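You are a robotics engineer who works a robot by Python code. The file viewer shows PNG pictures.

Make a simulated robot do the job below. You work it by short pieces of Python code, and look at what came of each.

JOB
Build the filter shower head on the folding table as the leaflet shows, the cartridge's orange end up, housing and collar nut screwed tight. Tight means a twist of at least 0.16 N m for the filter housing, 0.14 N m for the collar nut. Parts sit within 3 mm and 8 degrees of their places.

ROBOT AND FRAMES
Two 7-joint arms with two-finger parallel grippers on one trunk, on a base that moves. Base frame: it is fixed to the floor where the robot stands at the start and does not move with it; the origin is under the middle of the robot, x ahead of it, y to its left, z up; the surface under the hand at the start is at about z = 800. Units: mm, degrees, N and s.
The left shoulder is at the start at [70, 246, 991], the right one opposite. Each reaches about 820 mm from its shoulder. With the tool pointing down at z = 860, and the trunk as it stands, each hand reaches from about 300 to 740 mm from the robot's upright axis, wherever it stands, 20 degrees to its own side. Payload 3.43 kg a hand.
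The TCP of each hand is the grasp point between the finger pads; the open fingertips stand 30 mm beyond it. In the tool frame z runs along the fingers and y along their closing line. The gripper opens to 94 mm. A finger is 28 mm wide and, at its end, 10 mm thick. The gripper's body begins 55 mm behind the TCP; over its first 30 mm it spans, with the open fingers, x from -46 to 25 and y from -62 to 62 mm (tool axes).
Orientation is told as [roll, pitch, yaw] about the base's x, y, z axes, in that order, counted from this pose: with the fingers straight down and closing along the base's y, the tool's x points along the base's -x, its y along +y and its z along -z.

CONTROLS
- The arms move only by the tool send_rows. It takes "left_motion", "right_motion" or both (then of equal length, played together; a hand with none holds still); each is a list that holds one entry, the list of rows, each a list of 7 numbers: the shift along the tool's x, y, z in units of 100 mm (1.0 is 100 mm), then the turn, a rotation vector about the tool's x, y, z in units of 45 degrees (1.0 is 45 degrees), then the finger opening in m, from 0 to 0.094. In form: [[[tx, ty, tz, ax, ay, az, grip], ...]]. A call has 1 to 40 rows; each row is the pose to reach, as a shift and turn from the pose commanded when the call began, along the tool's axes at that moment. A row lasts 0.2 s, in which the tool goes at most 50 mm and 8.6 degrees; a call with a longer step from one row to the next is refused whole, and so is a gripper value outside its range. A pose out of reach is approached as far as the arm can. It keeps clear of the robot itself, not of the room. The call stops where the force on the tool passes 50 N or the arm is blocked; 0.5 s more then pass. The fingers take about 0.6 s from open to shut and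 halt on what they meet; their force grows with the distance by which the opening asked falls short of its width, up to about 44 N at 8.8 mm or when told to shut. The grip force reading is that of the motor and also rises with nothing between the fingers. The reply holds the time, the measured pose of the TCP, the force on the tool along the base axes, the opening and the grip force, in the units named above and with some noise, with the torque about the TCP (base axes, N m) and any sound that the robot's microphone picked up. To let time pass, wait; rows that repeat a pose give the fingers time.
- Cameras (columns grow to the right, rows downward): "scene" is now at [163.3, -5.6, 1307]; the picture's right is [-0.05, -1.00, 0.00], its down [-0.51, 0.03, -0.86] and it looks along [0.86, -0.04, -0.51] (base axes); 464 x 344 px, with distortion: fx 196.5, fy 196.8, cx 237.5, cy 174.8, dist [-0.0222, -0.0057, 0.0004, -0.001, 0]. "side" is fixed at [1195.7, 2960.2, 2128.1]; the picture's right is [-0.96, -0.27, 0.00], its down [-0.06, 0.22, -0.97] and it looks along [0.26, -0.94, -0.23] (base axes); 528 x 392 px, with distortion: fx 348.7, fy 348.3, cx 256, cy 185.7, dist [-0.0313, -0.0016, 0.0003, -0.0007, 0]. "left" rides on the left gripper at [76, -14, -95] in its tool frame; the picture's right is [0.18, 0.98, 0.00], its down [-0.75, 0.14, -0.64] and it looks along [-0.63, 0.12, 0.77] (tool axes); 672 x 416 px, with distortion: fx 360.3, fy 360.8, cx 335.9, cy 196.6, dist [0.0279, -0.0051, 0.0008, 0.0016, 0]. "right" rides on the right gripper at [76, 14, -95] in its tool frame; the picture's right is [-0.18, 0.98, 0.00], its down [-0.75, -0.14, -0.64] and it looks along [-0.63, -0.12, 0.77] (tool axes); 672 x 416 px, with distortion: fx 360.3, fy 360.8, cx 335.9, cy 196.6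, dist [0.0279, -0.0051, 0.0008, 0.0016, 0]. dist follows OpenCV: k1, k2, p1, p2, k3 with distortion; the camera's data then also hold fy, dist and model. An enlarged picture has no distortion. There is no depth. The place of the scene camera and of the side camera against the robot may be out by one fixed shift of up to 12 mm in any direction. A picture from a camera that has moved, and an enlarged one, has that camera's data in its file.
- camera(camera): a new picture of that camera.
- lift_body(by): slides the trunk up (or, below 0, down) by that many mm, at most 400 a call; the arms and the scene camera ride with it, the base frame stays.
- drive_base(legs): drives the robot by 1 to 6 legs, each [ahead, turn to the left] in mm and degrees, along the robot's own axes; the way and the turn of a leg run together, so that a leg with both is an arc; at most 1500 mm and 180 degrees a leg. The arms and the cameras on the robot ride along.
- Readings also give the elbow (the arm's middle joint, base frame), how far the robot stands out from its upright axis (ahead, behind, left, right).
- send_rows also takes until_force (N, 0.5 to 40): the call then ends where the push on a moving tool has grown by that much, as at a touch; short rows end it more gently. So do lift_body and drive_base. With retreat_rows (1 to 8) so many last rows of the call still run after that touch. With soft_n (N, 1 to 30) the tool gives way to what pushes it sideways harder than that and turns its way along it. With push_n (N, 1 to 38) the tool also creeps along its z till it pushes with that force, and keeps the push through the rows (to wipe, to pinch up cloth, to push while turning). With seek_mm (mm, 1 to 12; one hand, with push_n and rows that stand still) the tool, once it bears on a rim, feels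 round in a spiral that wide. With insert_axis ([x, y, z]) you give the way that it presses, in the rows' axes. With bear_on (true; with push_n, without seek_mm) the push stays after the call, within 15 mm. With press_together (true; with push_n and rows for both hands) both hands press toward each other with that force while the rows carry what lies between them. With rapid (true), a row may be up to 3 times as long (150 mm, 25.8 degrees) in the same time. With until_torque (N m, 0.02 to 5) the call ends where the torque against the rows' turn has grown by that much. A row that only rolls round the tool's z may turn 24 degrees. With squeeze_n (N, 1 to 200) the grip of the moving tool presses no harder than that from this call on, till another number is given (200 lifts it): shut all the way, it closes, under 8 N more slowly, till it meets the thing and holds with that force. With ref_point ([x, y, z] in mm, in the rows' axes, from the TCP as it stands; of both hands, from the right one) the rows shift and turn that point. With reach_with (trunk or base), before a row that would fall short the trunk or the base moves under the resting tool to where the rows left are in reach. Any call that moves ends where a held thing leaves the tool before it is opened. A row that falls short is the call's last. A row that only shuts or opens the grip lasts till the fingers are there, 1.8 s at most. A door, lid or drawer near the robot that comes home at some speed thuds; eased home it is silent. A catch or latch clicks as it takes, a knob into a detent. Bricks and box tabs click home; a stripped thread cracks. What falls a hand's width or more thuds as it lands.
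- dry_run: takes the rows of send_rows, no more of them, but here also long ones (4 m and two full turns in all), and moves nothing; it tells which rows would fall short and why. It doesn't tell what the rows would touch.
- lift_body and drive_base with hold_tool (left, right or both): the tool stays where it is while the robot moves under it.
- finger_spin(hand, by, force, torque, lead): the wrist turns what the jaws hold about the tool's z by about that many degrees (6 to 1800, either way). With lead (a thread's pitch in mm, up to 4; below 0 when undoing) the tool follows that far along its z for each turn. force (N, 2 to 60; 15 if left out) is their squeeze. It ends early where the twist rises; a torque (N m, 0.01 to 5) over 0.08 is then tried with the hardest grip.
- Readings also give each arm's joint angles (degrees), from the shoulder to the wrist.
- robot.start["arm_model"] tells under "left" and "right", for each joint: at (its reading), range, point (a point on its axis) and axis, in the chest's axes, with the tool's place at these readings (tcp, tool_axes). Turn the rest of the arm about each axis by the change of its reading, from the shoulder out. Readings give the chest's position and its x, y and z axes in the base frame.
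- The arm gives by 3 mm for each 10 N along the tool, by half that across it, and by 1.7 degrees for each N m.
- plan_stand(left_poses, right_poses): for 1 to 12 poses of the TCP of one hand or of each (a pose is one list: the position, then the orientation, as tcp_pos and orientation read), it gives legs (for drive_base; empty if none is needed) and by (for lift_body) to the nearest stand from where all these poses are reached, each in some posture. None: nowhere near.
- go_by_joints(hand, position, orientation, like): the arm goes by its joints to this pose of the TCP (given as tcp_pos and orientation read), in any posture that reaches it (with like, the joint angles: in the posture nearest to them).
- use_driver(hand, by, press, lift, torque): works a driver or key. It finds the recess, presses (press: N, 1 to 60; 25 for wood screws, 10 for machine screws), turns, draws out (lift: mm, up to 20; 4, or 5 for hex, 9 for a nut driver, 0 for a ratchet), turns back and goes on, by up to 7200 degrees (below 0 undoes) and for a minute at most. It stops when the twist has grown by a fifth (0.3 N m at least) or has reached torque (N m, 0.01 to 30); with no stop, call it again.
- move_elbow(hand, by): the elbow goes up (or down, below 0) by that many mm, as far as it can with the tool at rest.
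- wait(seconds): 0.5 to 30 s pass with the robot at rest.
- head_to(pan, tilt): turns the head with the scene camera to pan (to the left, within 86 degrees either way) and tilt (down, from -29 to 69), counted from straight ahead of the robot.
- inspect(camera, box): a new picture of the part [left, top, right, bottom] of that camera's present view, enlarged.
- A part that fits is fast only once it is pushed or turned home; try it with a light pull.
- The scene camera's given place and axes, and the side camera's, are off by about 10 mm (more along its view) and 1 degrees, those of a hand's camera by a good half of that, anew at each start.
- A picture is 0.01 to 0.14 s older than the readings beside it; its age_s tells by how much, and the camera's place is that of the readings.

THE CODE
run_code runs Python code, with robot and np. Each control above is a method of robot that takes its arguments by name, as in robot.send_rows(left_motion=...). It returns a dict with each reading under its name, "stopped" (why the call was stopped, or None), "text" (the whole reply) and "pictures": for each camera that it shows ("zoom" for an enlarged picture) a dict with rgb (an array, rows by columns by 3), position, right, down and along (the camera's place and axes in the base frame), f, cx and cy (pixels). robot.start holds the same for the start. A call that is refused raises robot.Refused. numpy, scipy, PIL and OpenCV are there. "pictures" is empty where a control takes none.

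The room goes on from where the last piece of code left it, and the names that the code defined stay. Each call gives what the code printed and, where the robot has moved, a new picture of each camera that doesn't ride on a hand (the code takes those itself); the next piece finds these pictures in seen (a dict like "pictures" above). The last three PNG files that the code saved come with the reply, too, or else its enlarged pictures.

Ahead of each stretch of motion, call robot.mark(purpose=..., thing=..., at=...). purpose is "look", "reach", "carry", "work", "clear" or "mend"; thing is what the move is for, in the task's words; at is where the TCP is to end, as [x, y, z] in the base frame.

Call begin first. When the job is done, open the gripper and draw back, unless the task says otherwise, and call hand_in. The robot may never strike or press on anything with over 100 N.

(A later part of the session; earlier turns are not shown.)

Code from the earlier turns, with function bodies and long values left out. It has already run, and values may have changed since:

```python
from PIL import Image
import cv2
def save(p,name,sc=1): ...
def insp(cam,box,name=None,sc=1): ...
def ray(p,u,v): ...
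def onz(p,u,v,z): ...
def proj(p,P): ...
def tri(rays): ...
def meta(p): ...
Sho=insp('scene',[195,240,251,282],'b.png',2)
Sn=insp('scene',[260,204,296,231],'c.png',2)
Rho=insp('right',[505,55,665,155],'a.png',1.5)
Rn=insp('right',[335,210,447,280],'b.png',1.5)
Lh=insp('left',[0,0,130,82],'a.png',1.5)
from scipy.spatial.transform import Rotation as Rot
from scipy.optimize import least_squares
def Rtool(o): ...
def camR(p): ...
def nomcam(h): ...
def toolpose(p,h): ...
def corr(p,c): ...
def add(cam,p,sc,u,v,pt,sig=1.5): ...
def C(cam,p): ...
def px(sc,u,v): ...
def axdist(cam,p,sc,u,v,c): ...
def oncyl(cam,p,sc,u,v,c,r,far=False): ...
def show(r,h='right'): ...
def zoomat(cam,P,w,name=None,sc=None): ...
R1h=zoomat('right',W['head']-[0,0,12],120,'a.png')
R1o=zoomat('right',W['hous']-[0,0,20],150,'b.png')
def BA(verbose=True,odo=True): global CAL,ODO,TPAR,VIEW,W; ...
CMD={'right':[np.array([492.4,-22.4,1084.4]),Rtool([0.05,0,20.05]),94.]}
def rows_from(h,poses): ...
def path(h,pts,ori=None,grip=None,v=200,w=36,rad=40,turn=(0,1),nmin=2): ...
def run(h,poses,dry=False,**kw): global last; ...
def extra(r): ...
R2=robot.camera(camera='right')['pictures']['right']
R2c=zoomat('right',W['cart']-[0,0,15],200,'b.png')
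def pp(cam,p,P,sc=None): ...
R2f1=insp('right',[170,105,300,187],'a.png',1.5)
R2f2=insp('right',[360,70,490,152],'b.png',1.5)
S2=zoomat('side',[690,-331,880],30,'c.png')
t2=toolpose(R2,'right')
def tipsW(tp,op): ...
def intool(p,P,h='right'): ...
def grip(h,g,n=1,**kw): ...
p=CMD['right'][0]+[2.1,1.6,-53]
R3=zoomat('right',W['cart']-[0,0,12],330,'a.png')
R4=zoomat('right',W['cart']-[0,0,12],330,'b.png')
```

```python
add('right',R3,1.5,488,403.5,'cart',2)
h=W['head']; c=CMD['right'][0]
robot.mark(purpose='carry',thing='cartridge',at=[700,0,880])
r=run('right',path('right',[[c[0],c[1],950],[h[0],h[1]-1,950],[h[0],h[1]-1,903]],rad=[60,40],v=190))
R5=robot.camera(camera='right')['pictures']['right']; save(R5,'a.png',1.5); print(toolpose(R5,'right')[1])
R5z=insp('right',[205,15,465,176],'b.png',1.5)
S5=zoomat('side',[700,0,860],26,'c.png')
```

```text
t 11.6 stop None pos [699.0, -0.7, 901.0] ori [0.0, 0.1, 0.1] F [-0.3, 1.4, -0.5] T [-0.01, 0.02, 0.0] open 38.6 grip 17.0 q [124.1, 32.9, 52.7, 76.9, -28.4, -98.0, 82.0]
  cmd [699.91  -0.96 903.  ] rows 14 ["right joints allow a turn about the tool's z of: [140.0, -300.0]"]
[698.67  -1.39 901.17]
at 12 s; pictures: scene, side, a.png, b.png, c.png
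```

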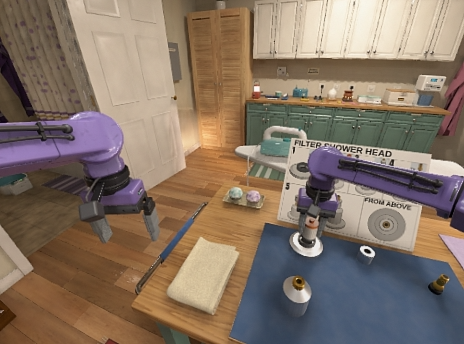

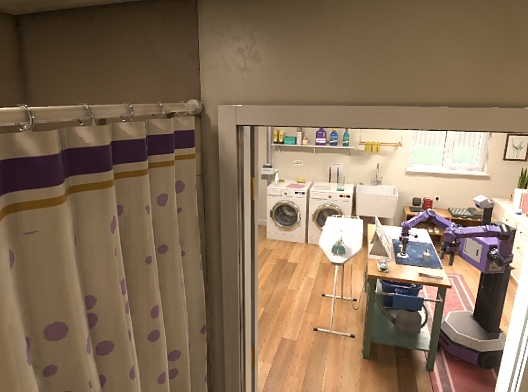

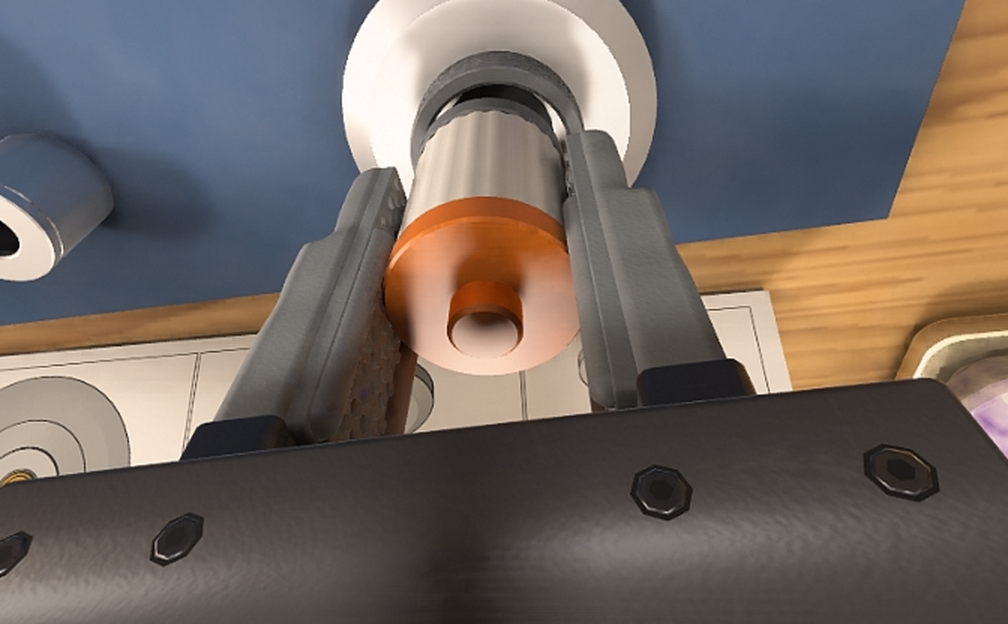

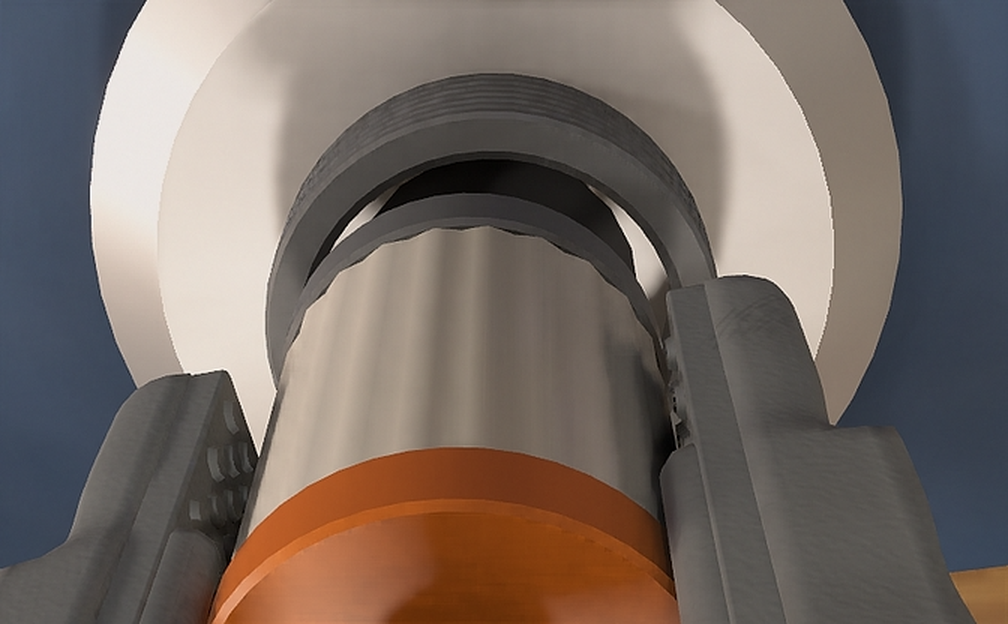

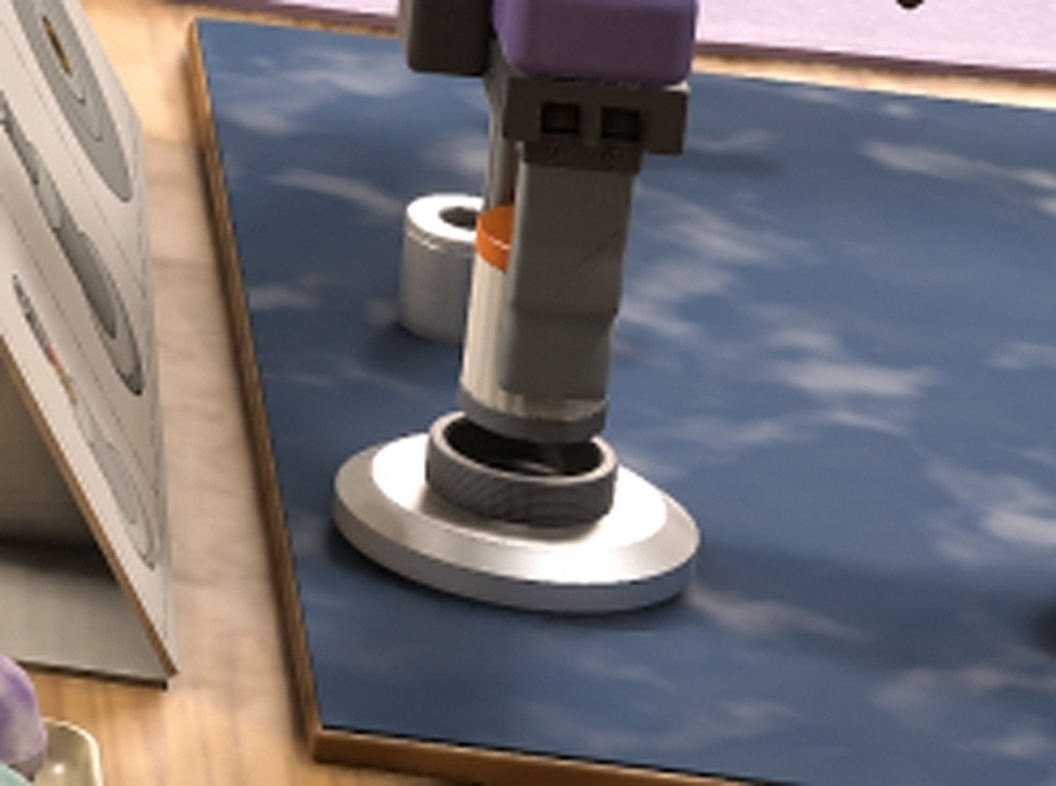

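```python
from scipy.ndimage import map_coordinates,gaussian_filter
def circ(c,r,a): a=np.radians(a); return np.stack([c[0]+r*np.cos(a),c[1]+r*np.sin(a),np.full(len(a),c[2])],1)
def fitpts(cam,p,sc,pts,z,r=None):
    P=np.array([onz(C(cam,p),*px(sc,u,v),z)[:2] for u,v in pts])
    A=np.c_[2*P,np.ones(len(P))]; s=np.linalg.lstsq(A,(P**2).sum(1),rcond=None)[0]; x0=[s[0],s[1],np.sqrt(s[2]+s[0]**2+s[1]**2)]
    s=least_squares(lambda x:np.r_[np.linalg.norm(P-x[:2],axis=1)-x[2],0 if r is None else (x[2]-r)*100],x0,loss='soft_l1',f_scale=.15)
    return s.x
def fitedge(cam,p,c,r,arcs,win=4,fixr=False,its=3):
    q=C(cam,p); im=gaussian_filter(np.sqrt(np.array(p['rgb'],float)),(0.8,0.8,0)); c=np.array(c,float); r0=r
    a=np.concatenate([np.arange(a0,a1,2.) for a0,a1 in arcs])
    for it in range(its):
        U=proj(q,circ(c,r,a)); T=proj(q,circ(c,r,a+.1))-U; N=np.c_[T[:,1],-T[:,0]]; N/=np.linalg.norm(N,axis=1)[:,None]
        s=np.arange(-win,win+.01,.2); pts=[]
        for u,n in zip(U,N):
            L=u+s[:,None]*n
            if L.min()<1 or L[:,0].max()>im.shape[1]-2 or L[:,1].max()>im.shape[0]-2: continue
            v=np.stack([map_coordinates(im[...,k],[L[:,1],L[:,0]],order=1) for k in range(3)],1)
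            g=gaussian_filter(np.linalg.norm(np.gradient(v,axis=0),axis=1),2); i=g.argmax()
            if 0<i<len(s)-1: pts.append(L[i])
        x=fitpts(cam,p,1,pts,c[2],r0 if fixr else None); c[:2]=x[:2]; r=x[2]; win=max(2,win*.6)
    P=np.array([onz(q,u,v,c[2])[:2] for u,v in pts]); e=np.abs(np.linalg.norm(P-c[:2],axis=1)-r)
    return np.r_[c,r,np.median(e),len(pts)]
def overlay(cam,p,circs,name,sc=None):
    sc=sc or (1.5 if cam in('left','right') else 2)
    im=cv2.resize(np.array(p['rgb'],np.uint8),None,fx=sc,fy=sc,interpolation=cv2.INTER_CUBIC)
    for c in circs:
        for u,v in pp(cam,p,circ(c[:3],c[3],np.arange(0,360,5.)),sc): cv2.circle(im,(int(round(u*16)),int(round(v*16))),20,(0,255,0),-1,cv2.LINE_AA,4)
    Image.fromarray(im).save(name)
zt=W['head'][2]
# reference radii from the earlier full view
ref=[]
for z,pts in ((zt-20.3,[(158,265),(490,16),(820,270),(490,535)]),(zt-12.5,[(215,305),(450,96),(761,312),(300,460)]),(zt,[(333,378),(485,262),(640,378),(486,493)])):
    x=fitpts('right',R1h,1.5,pts,z); ref.append(fitedge('right',R1h,[x[0],x[1],z],x[2],[(0,360)])); print('ref',ref[-1])
cs=[]
for k,pts,arcs in ((0,[(130,0),(90,200),(125,360),(843,0),(902,200),(840,410)],[(50,140),(230,300)]),(1,[(245,0),(157,240),(180,360),(718,0),(834,240),(820,340)],[(70,140),(230,290)]),(2,[(310,275),(380,182),(490,151),(600,183),(668,270)],[(120,260)])):
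    x=fitpts('right',R5z,1.5,pts,ref[k][2]); cs.append(fitedge('right',R5z,[x[0],x[1],ref[k][2]],x[2],arcs,3)); print('now',cs[-1])
zc=W['cart'][2]+41.0
R5y=insp('right',[205,110,445,260])
print('nub',onz(C('right',R5),*px(1.5,485,334),zc))
x=fitpts('right',R5,1.5,[(385,298),(430,232),(490,219),(560,246),(490,375),(420,355),(570,335)],zc-8); cs.append(fitedge('right',R5y,[x[0],x[1],zc-8],x[2],[(-60,50),(140,230)],3)); print('cap',cs[-1])
x=fitpts('right',R5z,1.5,[(310,282),(350,235),(400,205),(480,192),(560,211),(630,275)],zc-66+.7,19.9); print('foot',x); cs.append([x[0],x[1],zc-65.3,x[2]])
overlay('right',R5z,cs,'a.png'); overlay('side',S5,cs,'b.png')
S5s=zoomat('scene',[700,0,850],44); overlay('scene',S5s,cs,'c.png')
```

```text
ref [701.56  -0.03 822.56  49.05   0.05 180.  ]
ref [700.14  -0.17 830.36  39.82   0.05 162.  ]
ref [701.52  -0.01 842.86  21.7    0.06 164.  ]
now [700.63  -0.36 822.56  49.19   0.03  61.  ]
now [699.87  -0.19 830.36  39.68   0.03  61.  ]
now [700.48  -0.3  842.86  21.69   0.03  66.  ]
nub [699.52  -1.46 917.13]
cap [699.94  -1.66 909.13  19.66   0.04 100.  ]
foot [699.42  -1.91  19.9 ]
at 12 s; pictures: a.png, b.png, c.png
```

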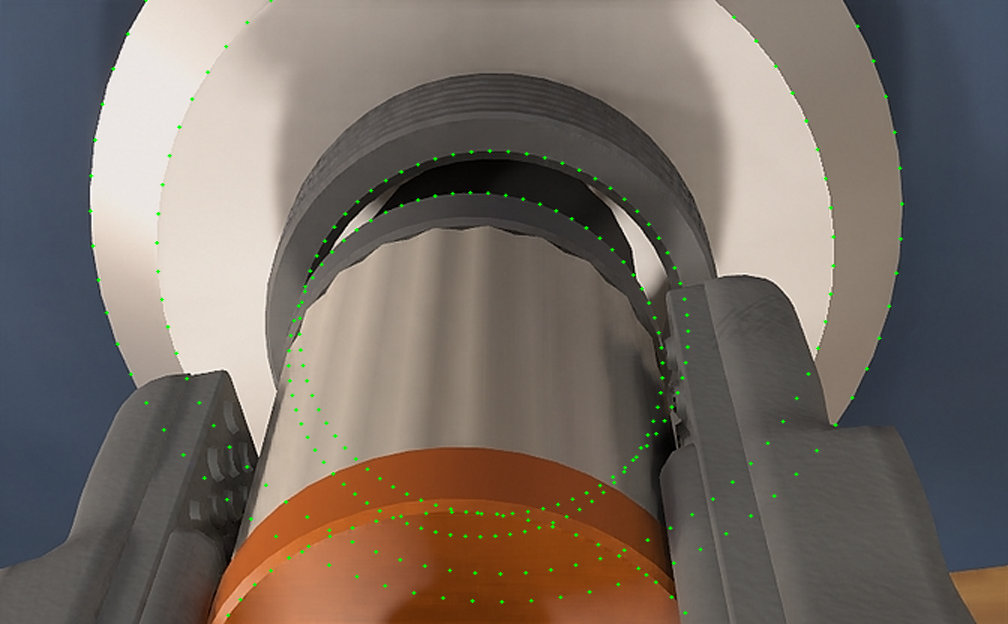

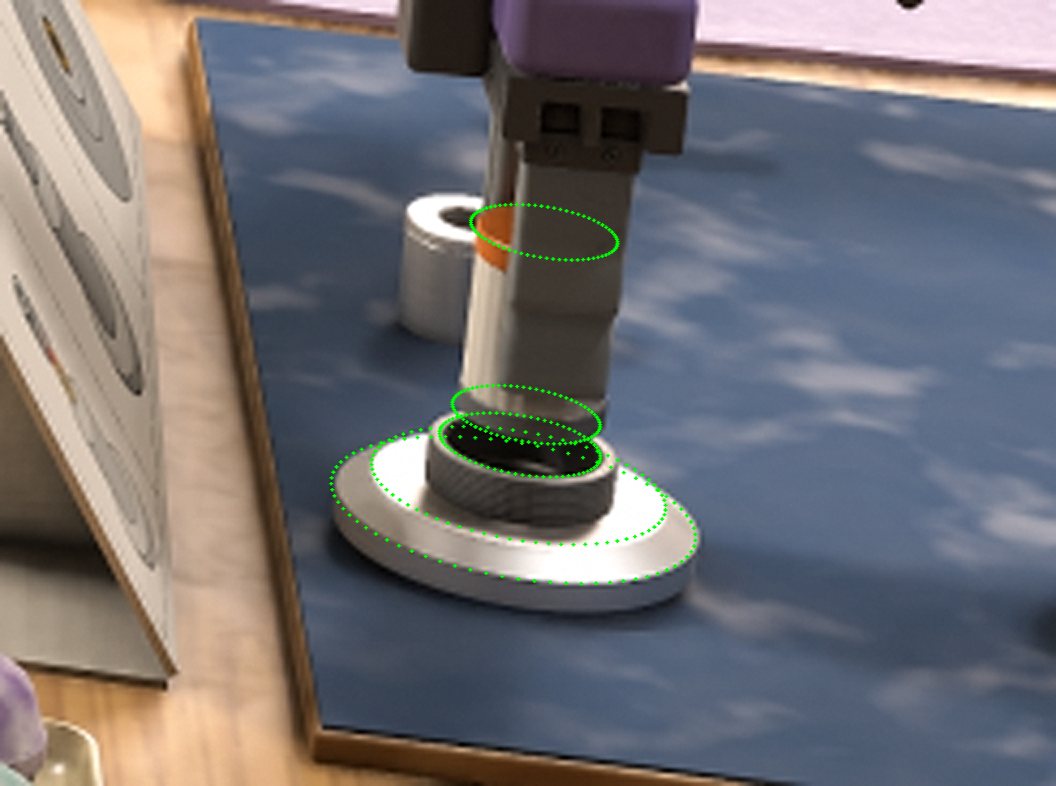

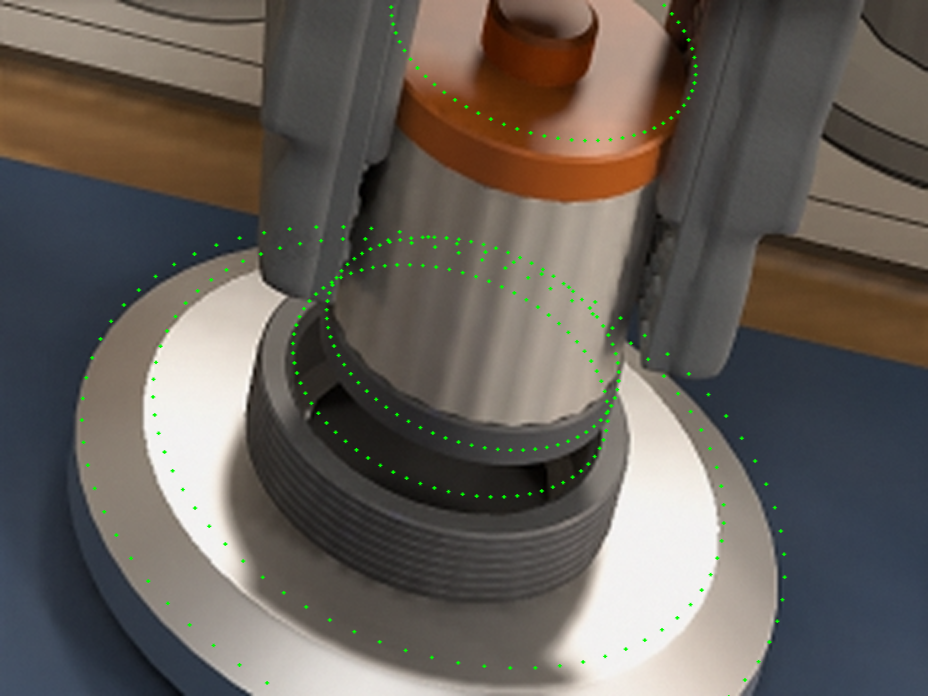

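```python
c=CMD['right'][0].copy(); Rr=CMD['right'][1]
ps=[(c+[1.4,1.1,-2.5],Rr,0),(c+[2,1.5,-5.5],Rr,0)]+[(c+[2,1.5,-z],Rr,0) for z in (8.5,11.5,14.5,17.5,20,22,23.5,25)]
r=run('right',ps,until_force=4)
R6z=insp('right',[205,15,465,176],'a.png',1.5); print(toolpose(R6z,'right')[1])
S6=zoomat('side',[700,0,860],26,'b.png'); S6s=zoomat('scene',[700,0,850],44,'c.png')
```

```text
t 13.5 stop stopped in row 7 (right hand): the force on the tool changed by as much as was asked; the commanded pose now lies on the row's line, as far along as the tool got pos [700.3, 0.0, 890.0] ori [0.0, 0.1, 0.1] F [-0.3, -0.5, -0.7] T [0.01, -0.01, 0.02] open 38.6 grip 16.6 q [122.1, 33.0, 53.6, 76.5, -30.2, -97.2, 81.9]
  cmd [700.3   0.  890. ] rows 10 ["right joints allow a turn about the tool's z of: [140.0, -300.0]", "stopped in row 7 (right hand): the force on the tool changed by as much as was asked; the commanded pose now lies on the row's line, as far along as the tool got"]
[701.95  -1.02 888.46]
at 13 s; pictures: scene, side, a.png, b.png, c.png
```

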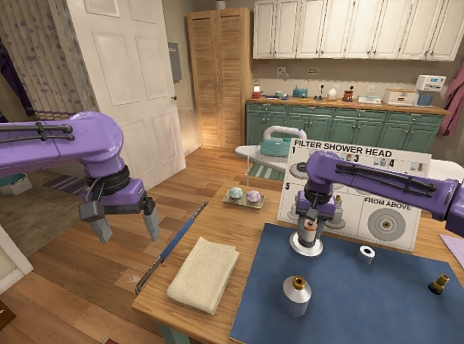

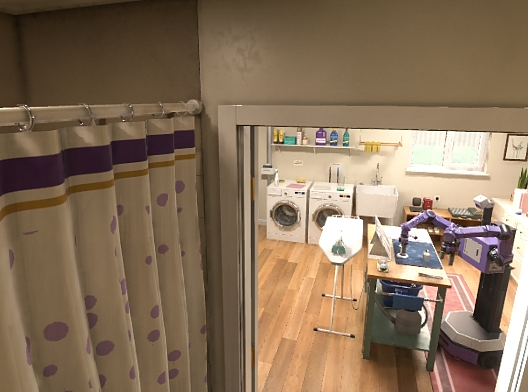

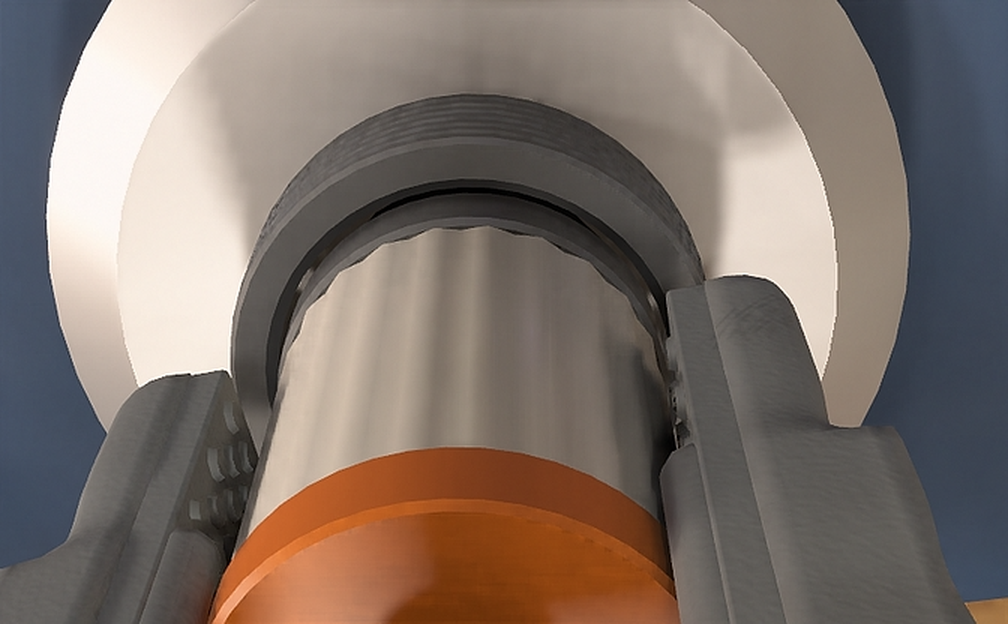

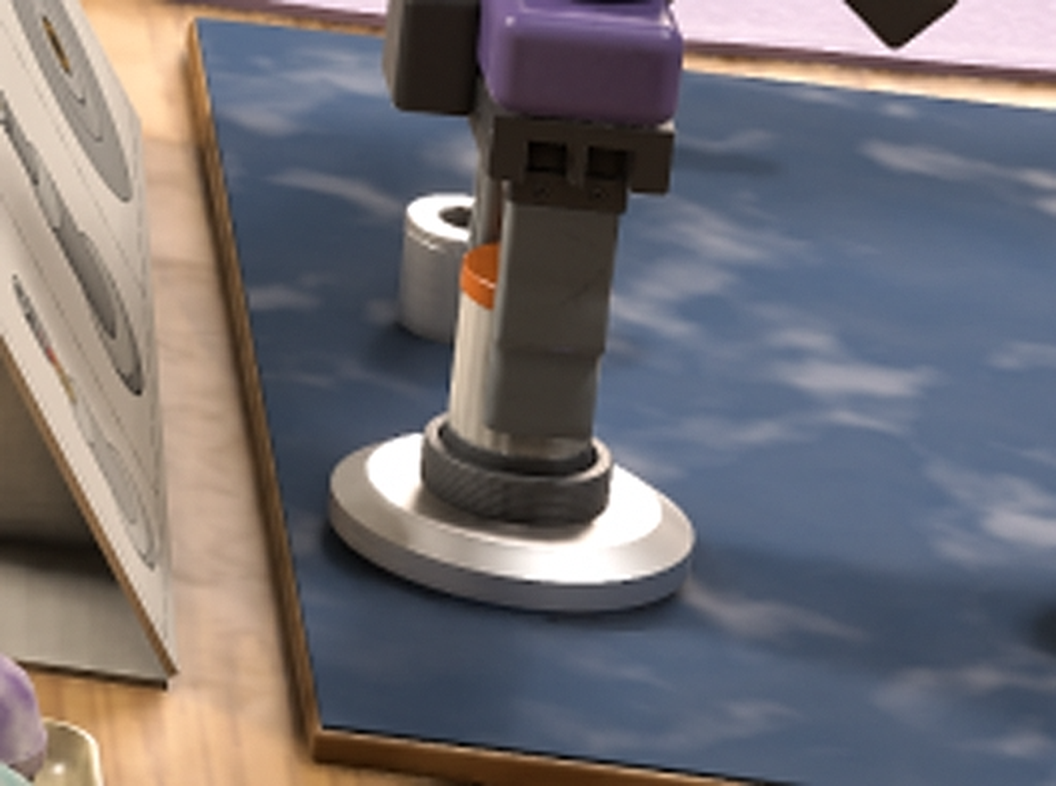

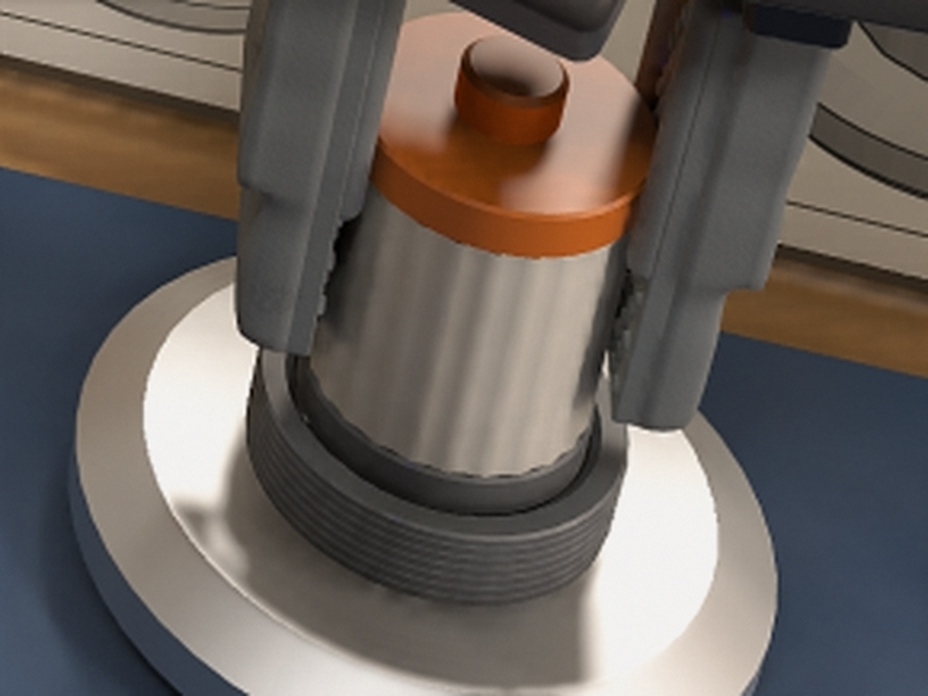

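```python
c=CMD['right'][0].copy(); Rr=CMD['right'][1]
ps=[(c+[0,0,-z],Rr,0) for z in (1.5,3.5,5.5,7.5,9,10.2,11.4,12.5,13.5)]
r=run('right',ps,until_force=6)
R7z=insp('right',[205,15,465,176],'a.png',1.5); print(toolpose(R7z,'right')[1])
S7=zoomat('side',[700,0,860],26,'b.png'); S7s=zoomat('scene',[700,0,850],44,'c.png')
```

```text
t 15.5 stop None pos [699.7, 0.1, 879.0] ori [0.1, 0.0, 0.1] F [0.1, -0.3, 3.8] T [0.04, 0.02, -0.01] open 38.6 grip 16.8 q [121.5, 33.4, 53.1, 77.4, -31.5, -95.3, 81.4]
  cmd [700.3   0.  876.5] rows 9 ["right joints allow a turn about the tool's z of: [140.0, -300.0]"]
[700.75  -1.22 877.55]
at 16 s; pictures: scene, side, a.png, b.png, c.png
```

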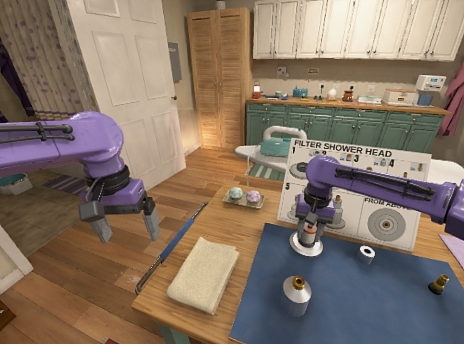

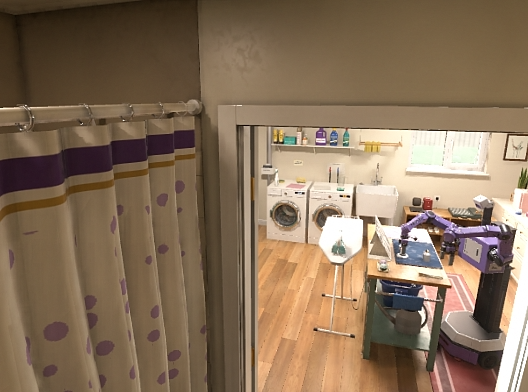

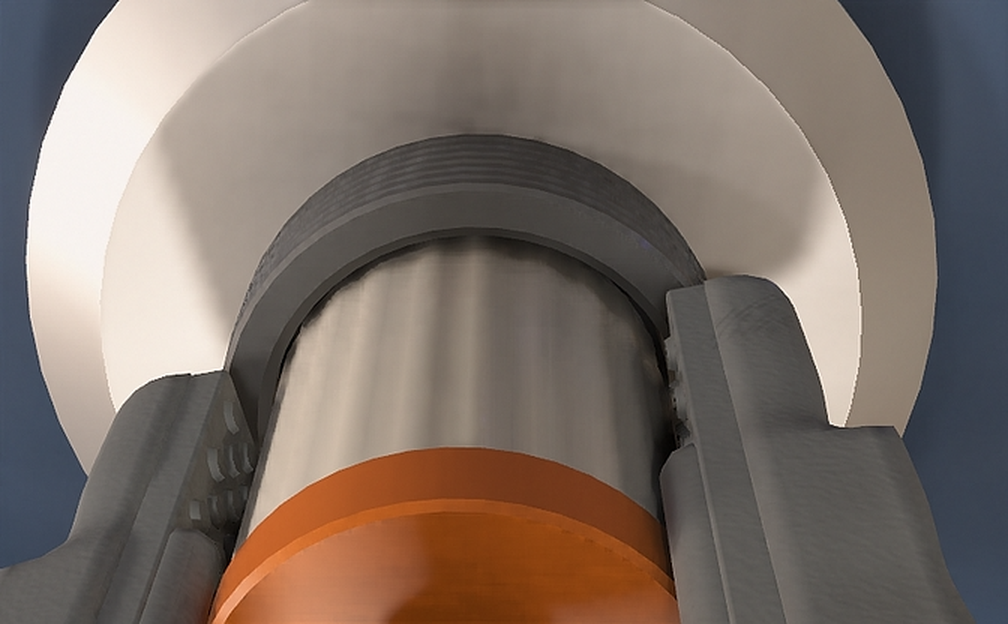

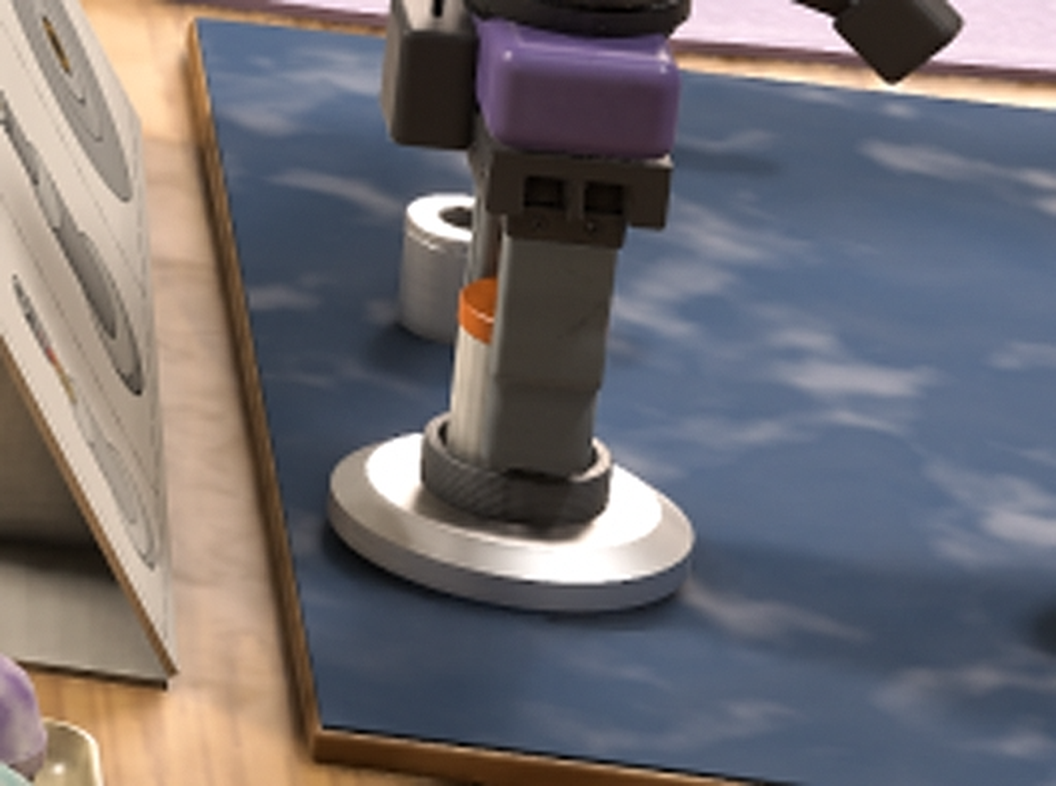

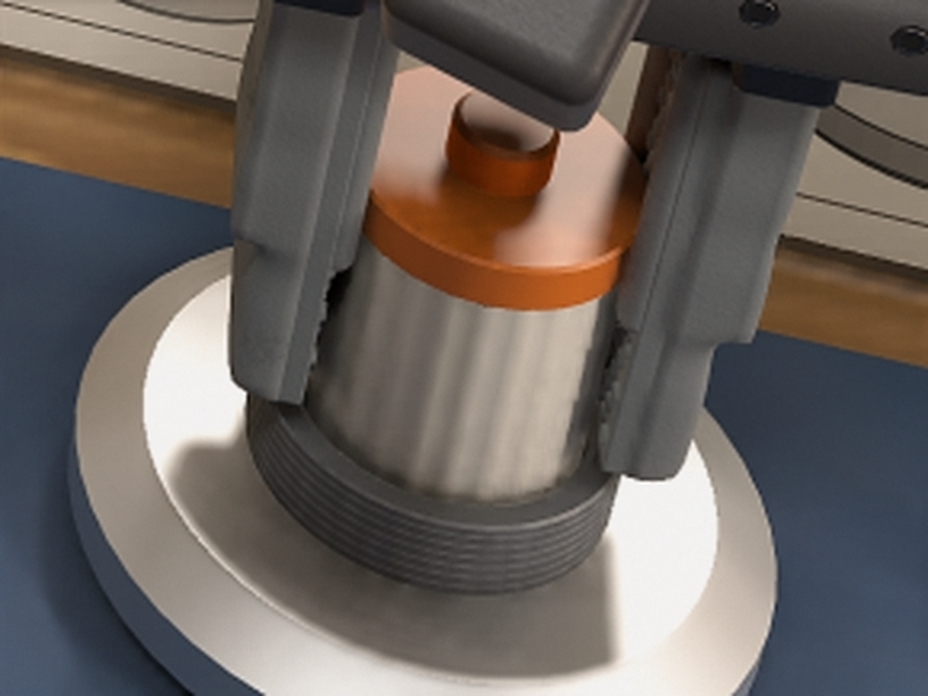

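```python
def angs(cam,p,sc,pts,z,c):
    out=[]
    for u,v in pts:
        P=onz(C(cam,p),*px(sc,u,v),z)-c; out.append((round(float(np.degrees(np.arctan2(P[1],P[0]))%360),1),round(float(np.hypot(*P[:2])),1)))
    return out
def ctr(cam,p,sc,u,v,z): return onz(C(cam,p),*px(sc,u,v),z)
print(angs('scene',Sho,2,[(288,560),(325,628),(385,668),(470,674),(550,648),(612,595),(644,520)],810,ctr('scene',Sho,2,439,137,900.2)))
print(angs('right',Rho,1.5,[(113,232),(160,155),(232,94),(325,57),(405,57)],810,ctr('right',Rho,1.5,582,503,900.2)))
print(angs('left',Lh,1.5,[(849,110),(818,233),(750,290)],810,W['hous']))
print('nut',angs('scene',Sn,2,[(295,455),(325,502),(400,540),(490,540),(555,500)],810,ctr('scene',Sn,2,451,259,845.6)))
print('nut',angs('right',Rn,1.5,[(342,213),(368,167),(420,136),(483,131),(542,152),(572,195)],810,ctr('right',Rn,1.5,481,375,845.6)))
def enh(p,name,sc=2,cl=6):
    g=cv2.cvtColor(np.array(p['rgb'],np.uint8),cv2.COLOR_RGB2LAB); g[...,0]=cv2.createCLAHE(cl,(3,3)).apply(g[...,0])
    Image.fromarray(cv2.resize(cv2.cvtColor(g,cv2.COLOR_LAB2RGB),None,fx=sc,fy=sc,interpolation=cv2.INTER_CUBIC)).save(name)
S7h=zoomat('scene',W['hous']-[0,0,50],62); enh(S7h,'a.png'); S7n=zoomat('scene',W['nut']-[0,0,17],30); enh(S7n,'b.png')
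for k,pts,arcs in ((0,[(95,0),(27,260),(80,450),(838,0),(937,260),(905,420)],[(85,135),(230,280)]),(1,[(308,0),(101,300),(115,400),(645,0),(862,310),(848,415)],[(90,155),(210,275)])):
    z=[822.56,828.9][k]; x=fitpts('right',R7z,1.5,pts,z); print(fitedge('right',R7z,[x[0],x[1],z],x[2],arcs,3))
```

```text
[(104.6, 29.7), (131.5, 29.4), (155.5, 29.3), (182.7, 28.3), (209.5, 28.3), (236.0, 28.9), (263.6, 29.7)]
[(261.4, 29.0), (233.9, 28.3), (207.4, 28.3), (179.0, 28.7), (153.8, 29.4)]
[(82.5, 29.6), (55.9, 29.0), (34.9, 28.4)]
nut [(85.2, 18.1), (116.3, 17.5), (155.5, 17.0), (197.4, 16.9), (240.0, 18.1)]
nut [(264.8, 18.3), (229.2, 17.1), (194.3, 17.1), (160.6, 16.8), (123.9, 17.2), (87.4, 18.2)]
[701.38  -1.09 822.56  48.94   0.03  46.  ]
[701.28  -1.03 828.9   39.86   0.03  59.  ]
at 16 s; pictures: a.png, b.png
```

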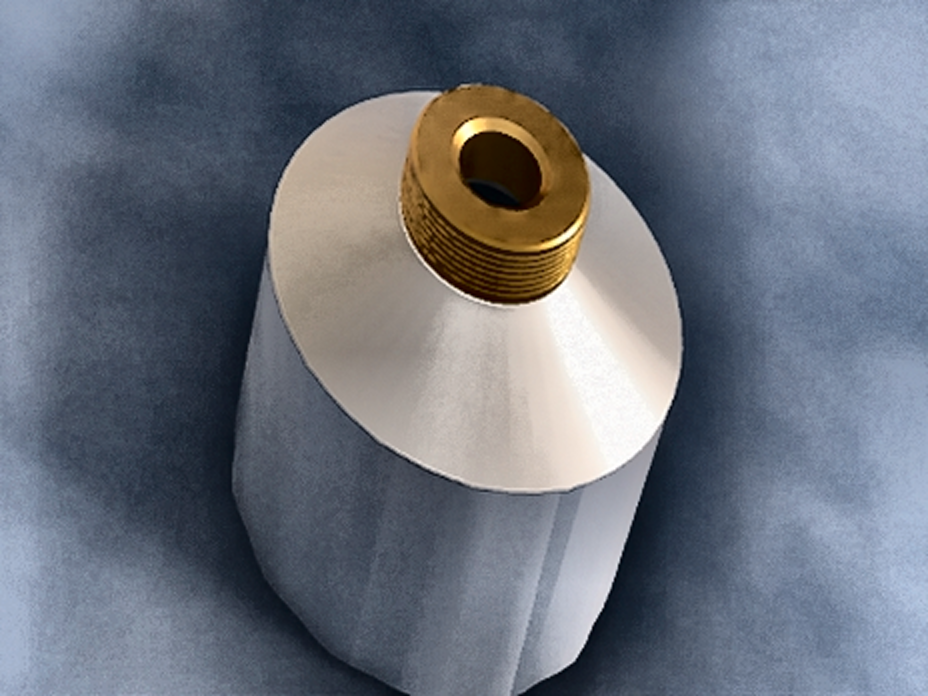

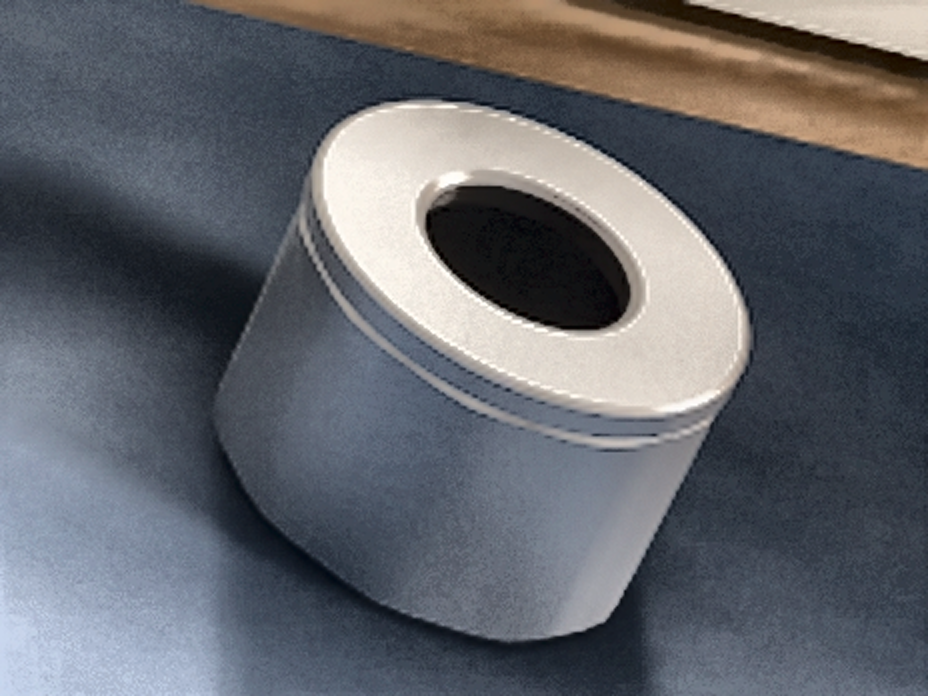

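```python
CMD['right'][0]=np.array([700.6,-0.6,877.3])
c=CMD['right'][0].copy(); h=W['hous']
ps=[(c,CMD['right'][1],80)]*2+path('right',[[c[0],c[1],955],[h[0],h[1],955],[h[0],h[1],925]],ori=[0,0,105],grip=80,rad=[30,25],v=190,w=42)
rr=run('right',ps,dry=True)
if 'every row' in rr['text']:
    robot.mark(purpose='reach',thing='filter housing',at=[516,25,862])
    r=run('right',ps)
    R8=robot.camera(camera='right')['pictures']['right']; save(R8,'a.png',1.5); print(toolpose(R8,'right')[1])
    R8z=zoomat('right',W['hous']-[0,0,20],320,'b.png'); print(pp('right',R8z,W['hous']))
    S8=zoomat('scene',[701,-1,855],50,'c.png')
```

```text
17 every row is in reach
t 20.1 stop None pos [518.2, 24.9, 923.8] ori [-0.1, 0.1, 105.2] F [-0.6, 0.2, -0.7] T [-0.02, -0.02, 0.01] open 79.3 grip 0.0 q [119.8, 46.2, 77.6, 114.3, -31.9, -110.2, 16.5]
  cmd [516.45  24.76 925.  ] rows 17 ["right joints allow a turn about the tool's z of: [210.0, -230.0]"]
[518.51  25.23 923.87]
[[502.63 393.96]]
at 20 s; pictures: scene, side, a.png, b.png, c.png
```

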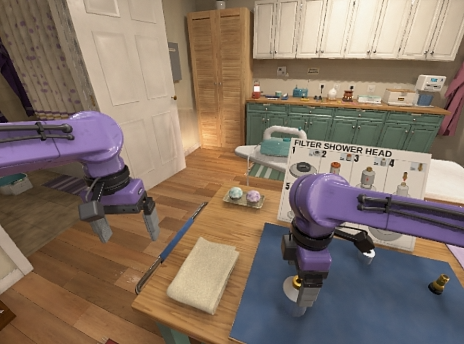

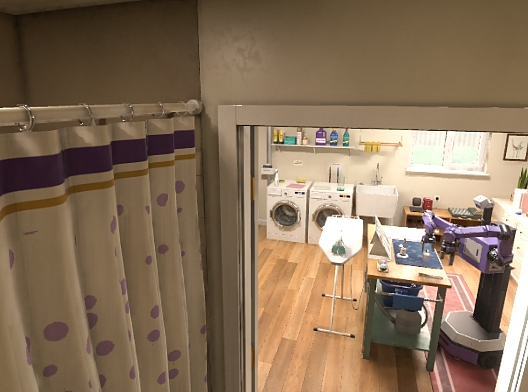

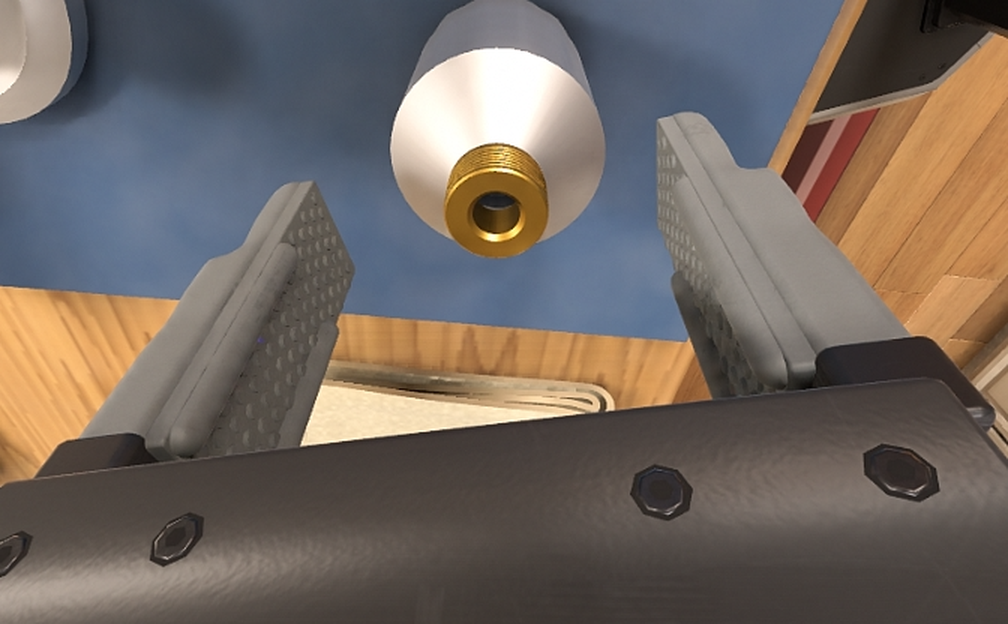

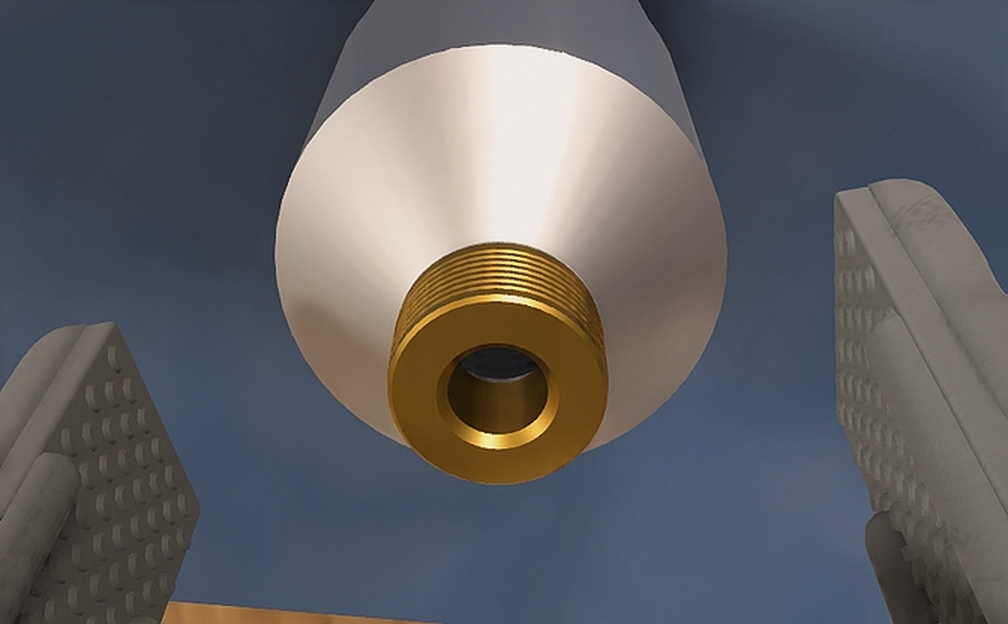

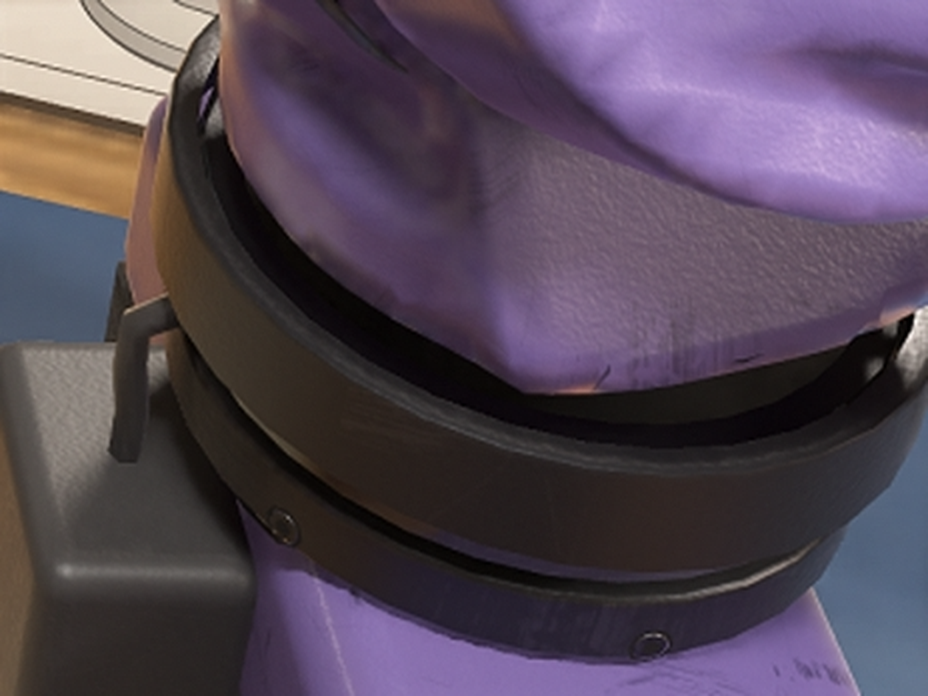

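```python
def addcirc(cam,p,sc,pts,name,z=None,arcs=[(0,360)],sig=1.5):
    z=z or W[name][2]; x=fitpts(cam,p,sc,pts,z); f=fitedge(cam,p,[x[0],x[1],z],x[2],arcs,3); u,v=proj(C(cam,p),f[:3])[0]
    add(cam,p,1,u,v,name,sig); print(f); return f
f=addcirc('right',R8z,1.5,[(437,396),(498,343),(560,396),(498,450)],'hous',sig=2)
x=fitpts('right',R1o,1.5,[(451,392),(513,330),(576,390),(512,453)],900.19); print('ref',fitedge('right',R1o,[x[0],x[1],900.19],x[2],[(0,360)],3))
for p_,pts,arcs in ((R1o,[(240,300),(510,36),(736,260),(470,541)],[(0,360)]),(R8z,[(275,250),(500,44),(727,260),(380,433),(640,425)],[(150,420)])):
    x=fitpts('right',p_,1.5,pts,871.5); print('shoulder',fitedge('right',p_,[x[0],x[1],871.5],x[2],arcs,3))
add('right',R8,1.5,688,342,'mNL',1); add('right',R5,1.5,888,218,'mFL',1)
add('scene',S7h,2,497,162,'hous')
BA(); print(intool(R8,W['hous']))
S8=zoomat('side',[700,0,860],26,'a.png'); S8h=zoomat('scene',[516,25,880],70,'b.png')
```

```text
[517.04  25.26 900.19   6.97   0.   179.  ]
ref [517.18  24.82 900.19   6.98   0.   180.  ]
shoulder [517.02  24.69 871.5   29.81   0.03 179.  ]
shoulder [517.06  25.02 871.5   29.77   0.03 134.  ]
scene [ 1.36 -0.35  0.24 -4.63 -1.79 19.48] [0.12 0.09 0.07 0.83 0.94 0.72]
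side [ -0.68   0.13   0.17   6.85   9.51 -22.23] [0.09 0.1  0.14 6.53 5.91 7.65]
left [-0.09 -0.04 -0.36  1.55  1.5   1.28] [0.16 0.12 0.13 0.25 0.42 0.55]
right [ 0.09 -0.36 -0.14  4.24  2.21 11.28] [0.11 0.08 0.07 0.17 0.34 0.51]
[ -0.2    0.68  -0.01  24.21 -63.92  21.59  39.3 ] odo [-1.01 -0.42  0.14] cost 26.206196598026782
hous [516.64  24.86 899.8 ] [0.43 0.45 0.79]
nut [ 695.49 -162.01  845.69] [0.86 0.5  1.01]
ball [ 643.87 -319.11  865.08] [0.88 0.73 1.06]
cart [ 694.63 -331.66  876.34] [0.77 0.48 0.98]
head [700.15  -0.04 842.86] [0.84 0.54 1.06]
mFL [766.45 136.03 810.26] [0.89 0.77 0.92]
mNL [411.08 146.91 810.3 ] [0.72 0.85 0.91]
mNR [ 394.39 -388.02  810.28] [0.7  0.96 0.93]
mFR [ 748.67 -400.23  810.31] [1.07 0.92 0.92]
left [ 419.7  201.1 1098.4] [ 0.   -0.02  0.01  0.11  0.07  0.11]
right [ 309.3 -163.5 1178.9] [-0.02 -0.01 -0.01  0.05 -0.23  0.37]
right [ 416.6  -35.7 1179.1] [ 0.    0.02  0.   -0.36  0.01 -0.09]
right [ 524.8  -51.8 1018.9] [-0.02 -0.   -0.   -0.2  -0.25 -0.26]
right [ 616.9 -318.8 1008.2] [-0.01  0.01 -0.01 -0.21 -0.4  -0.07]
right [ 617.2 -316.5  955.1] [ 0.01  0.    0.01  0.03  0.52 -0.09]
right [622.7  12.8 996.2] [ 0.    0.01  0.01 -0.17  0.11 -0.05]
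scene [ 163.3   -5.6 1307. ] [ 0.02  0.08 -0.01 -0.54  0.12 -0.31]
scene [ 223.9   62.5 1307.2] [-0.   -0.09  0.01  0.52  0.01  0.33]
scene [ 224.3   63.1 1307. ] [ 0.01 -0.    0.01  0.04  0.05 -0.02]
rms 0.46673720376964084
(array([-0.36,  1.61, 23.79]), array([518.31,  24.95, 923.59]))
at 20 s; pictures: a.png, b.png
```

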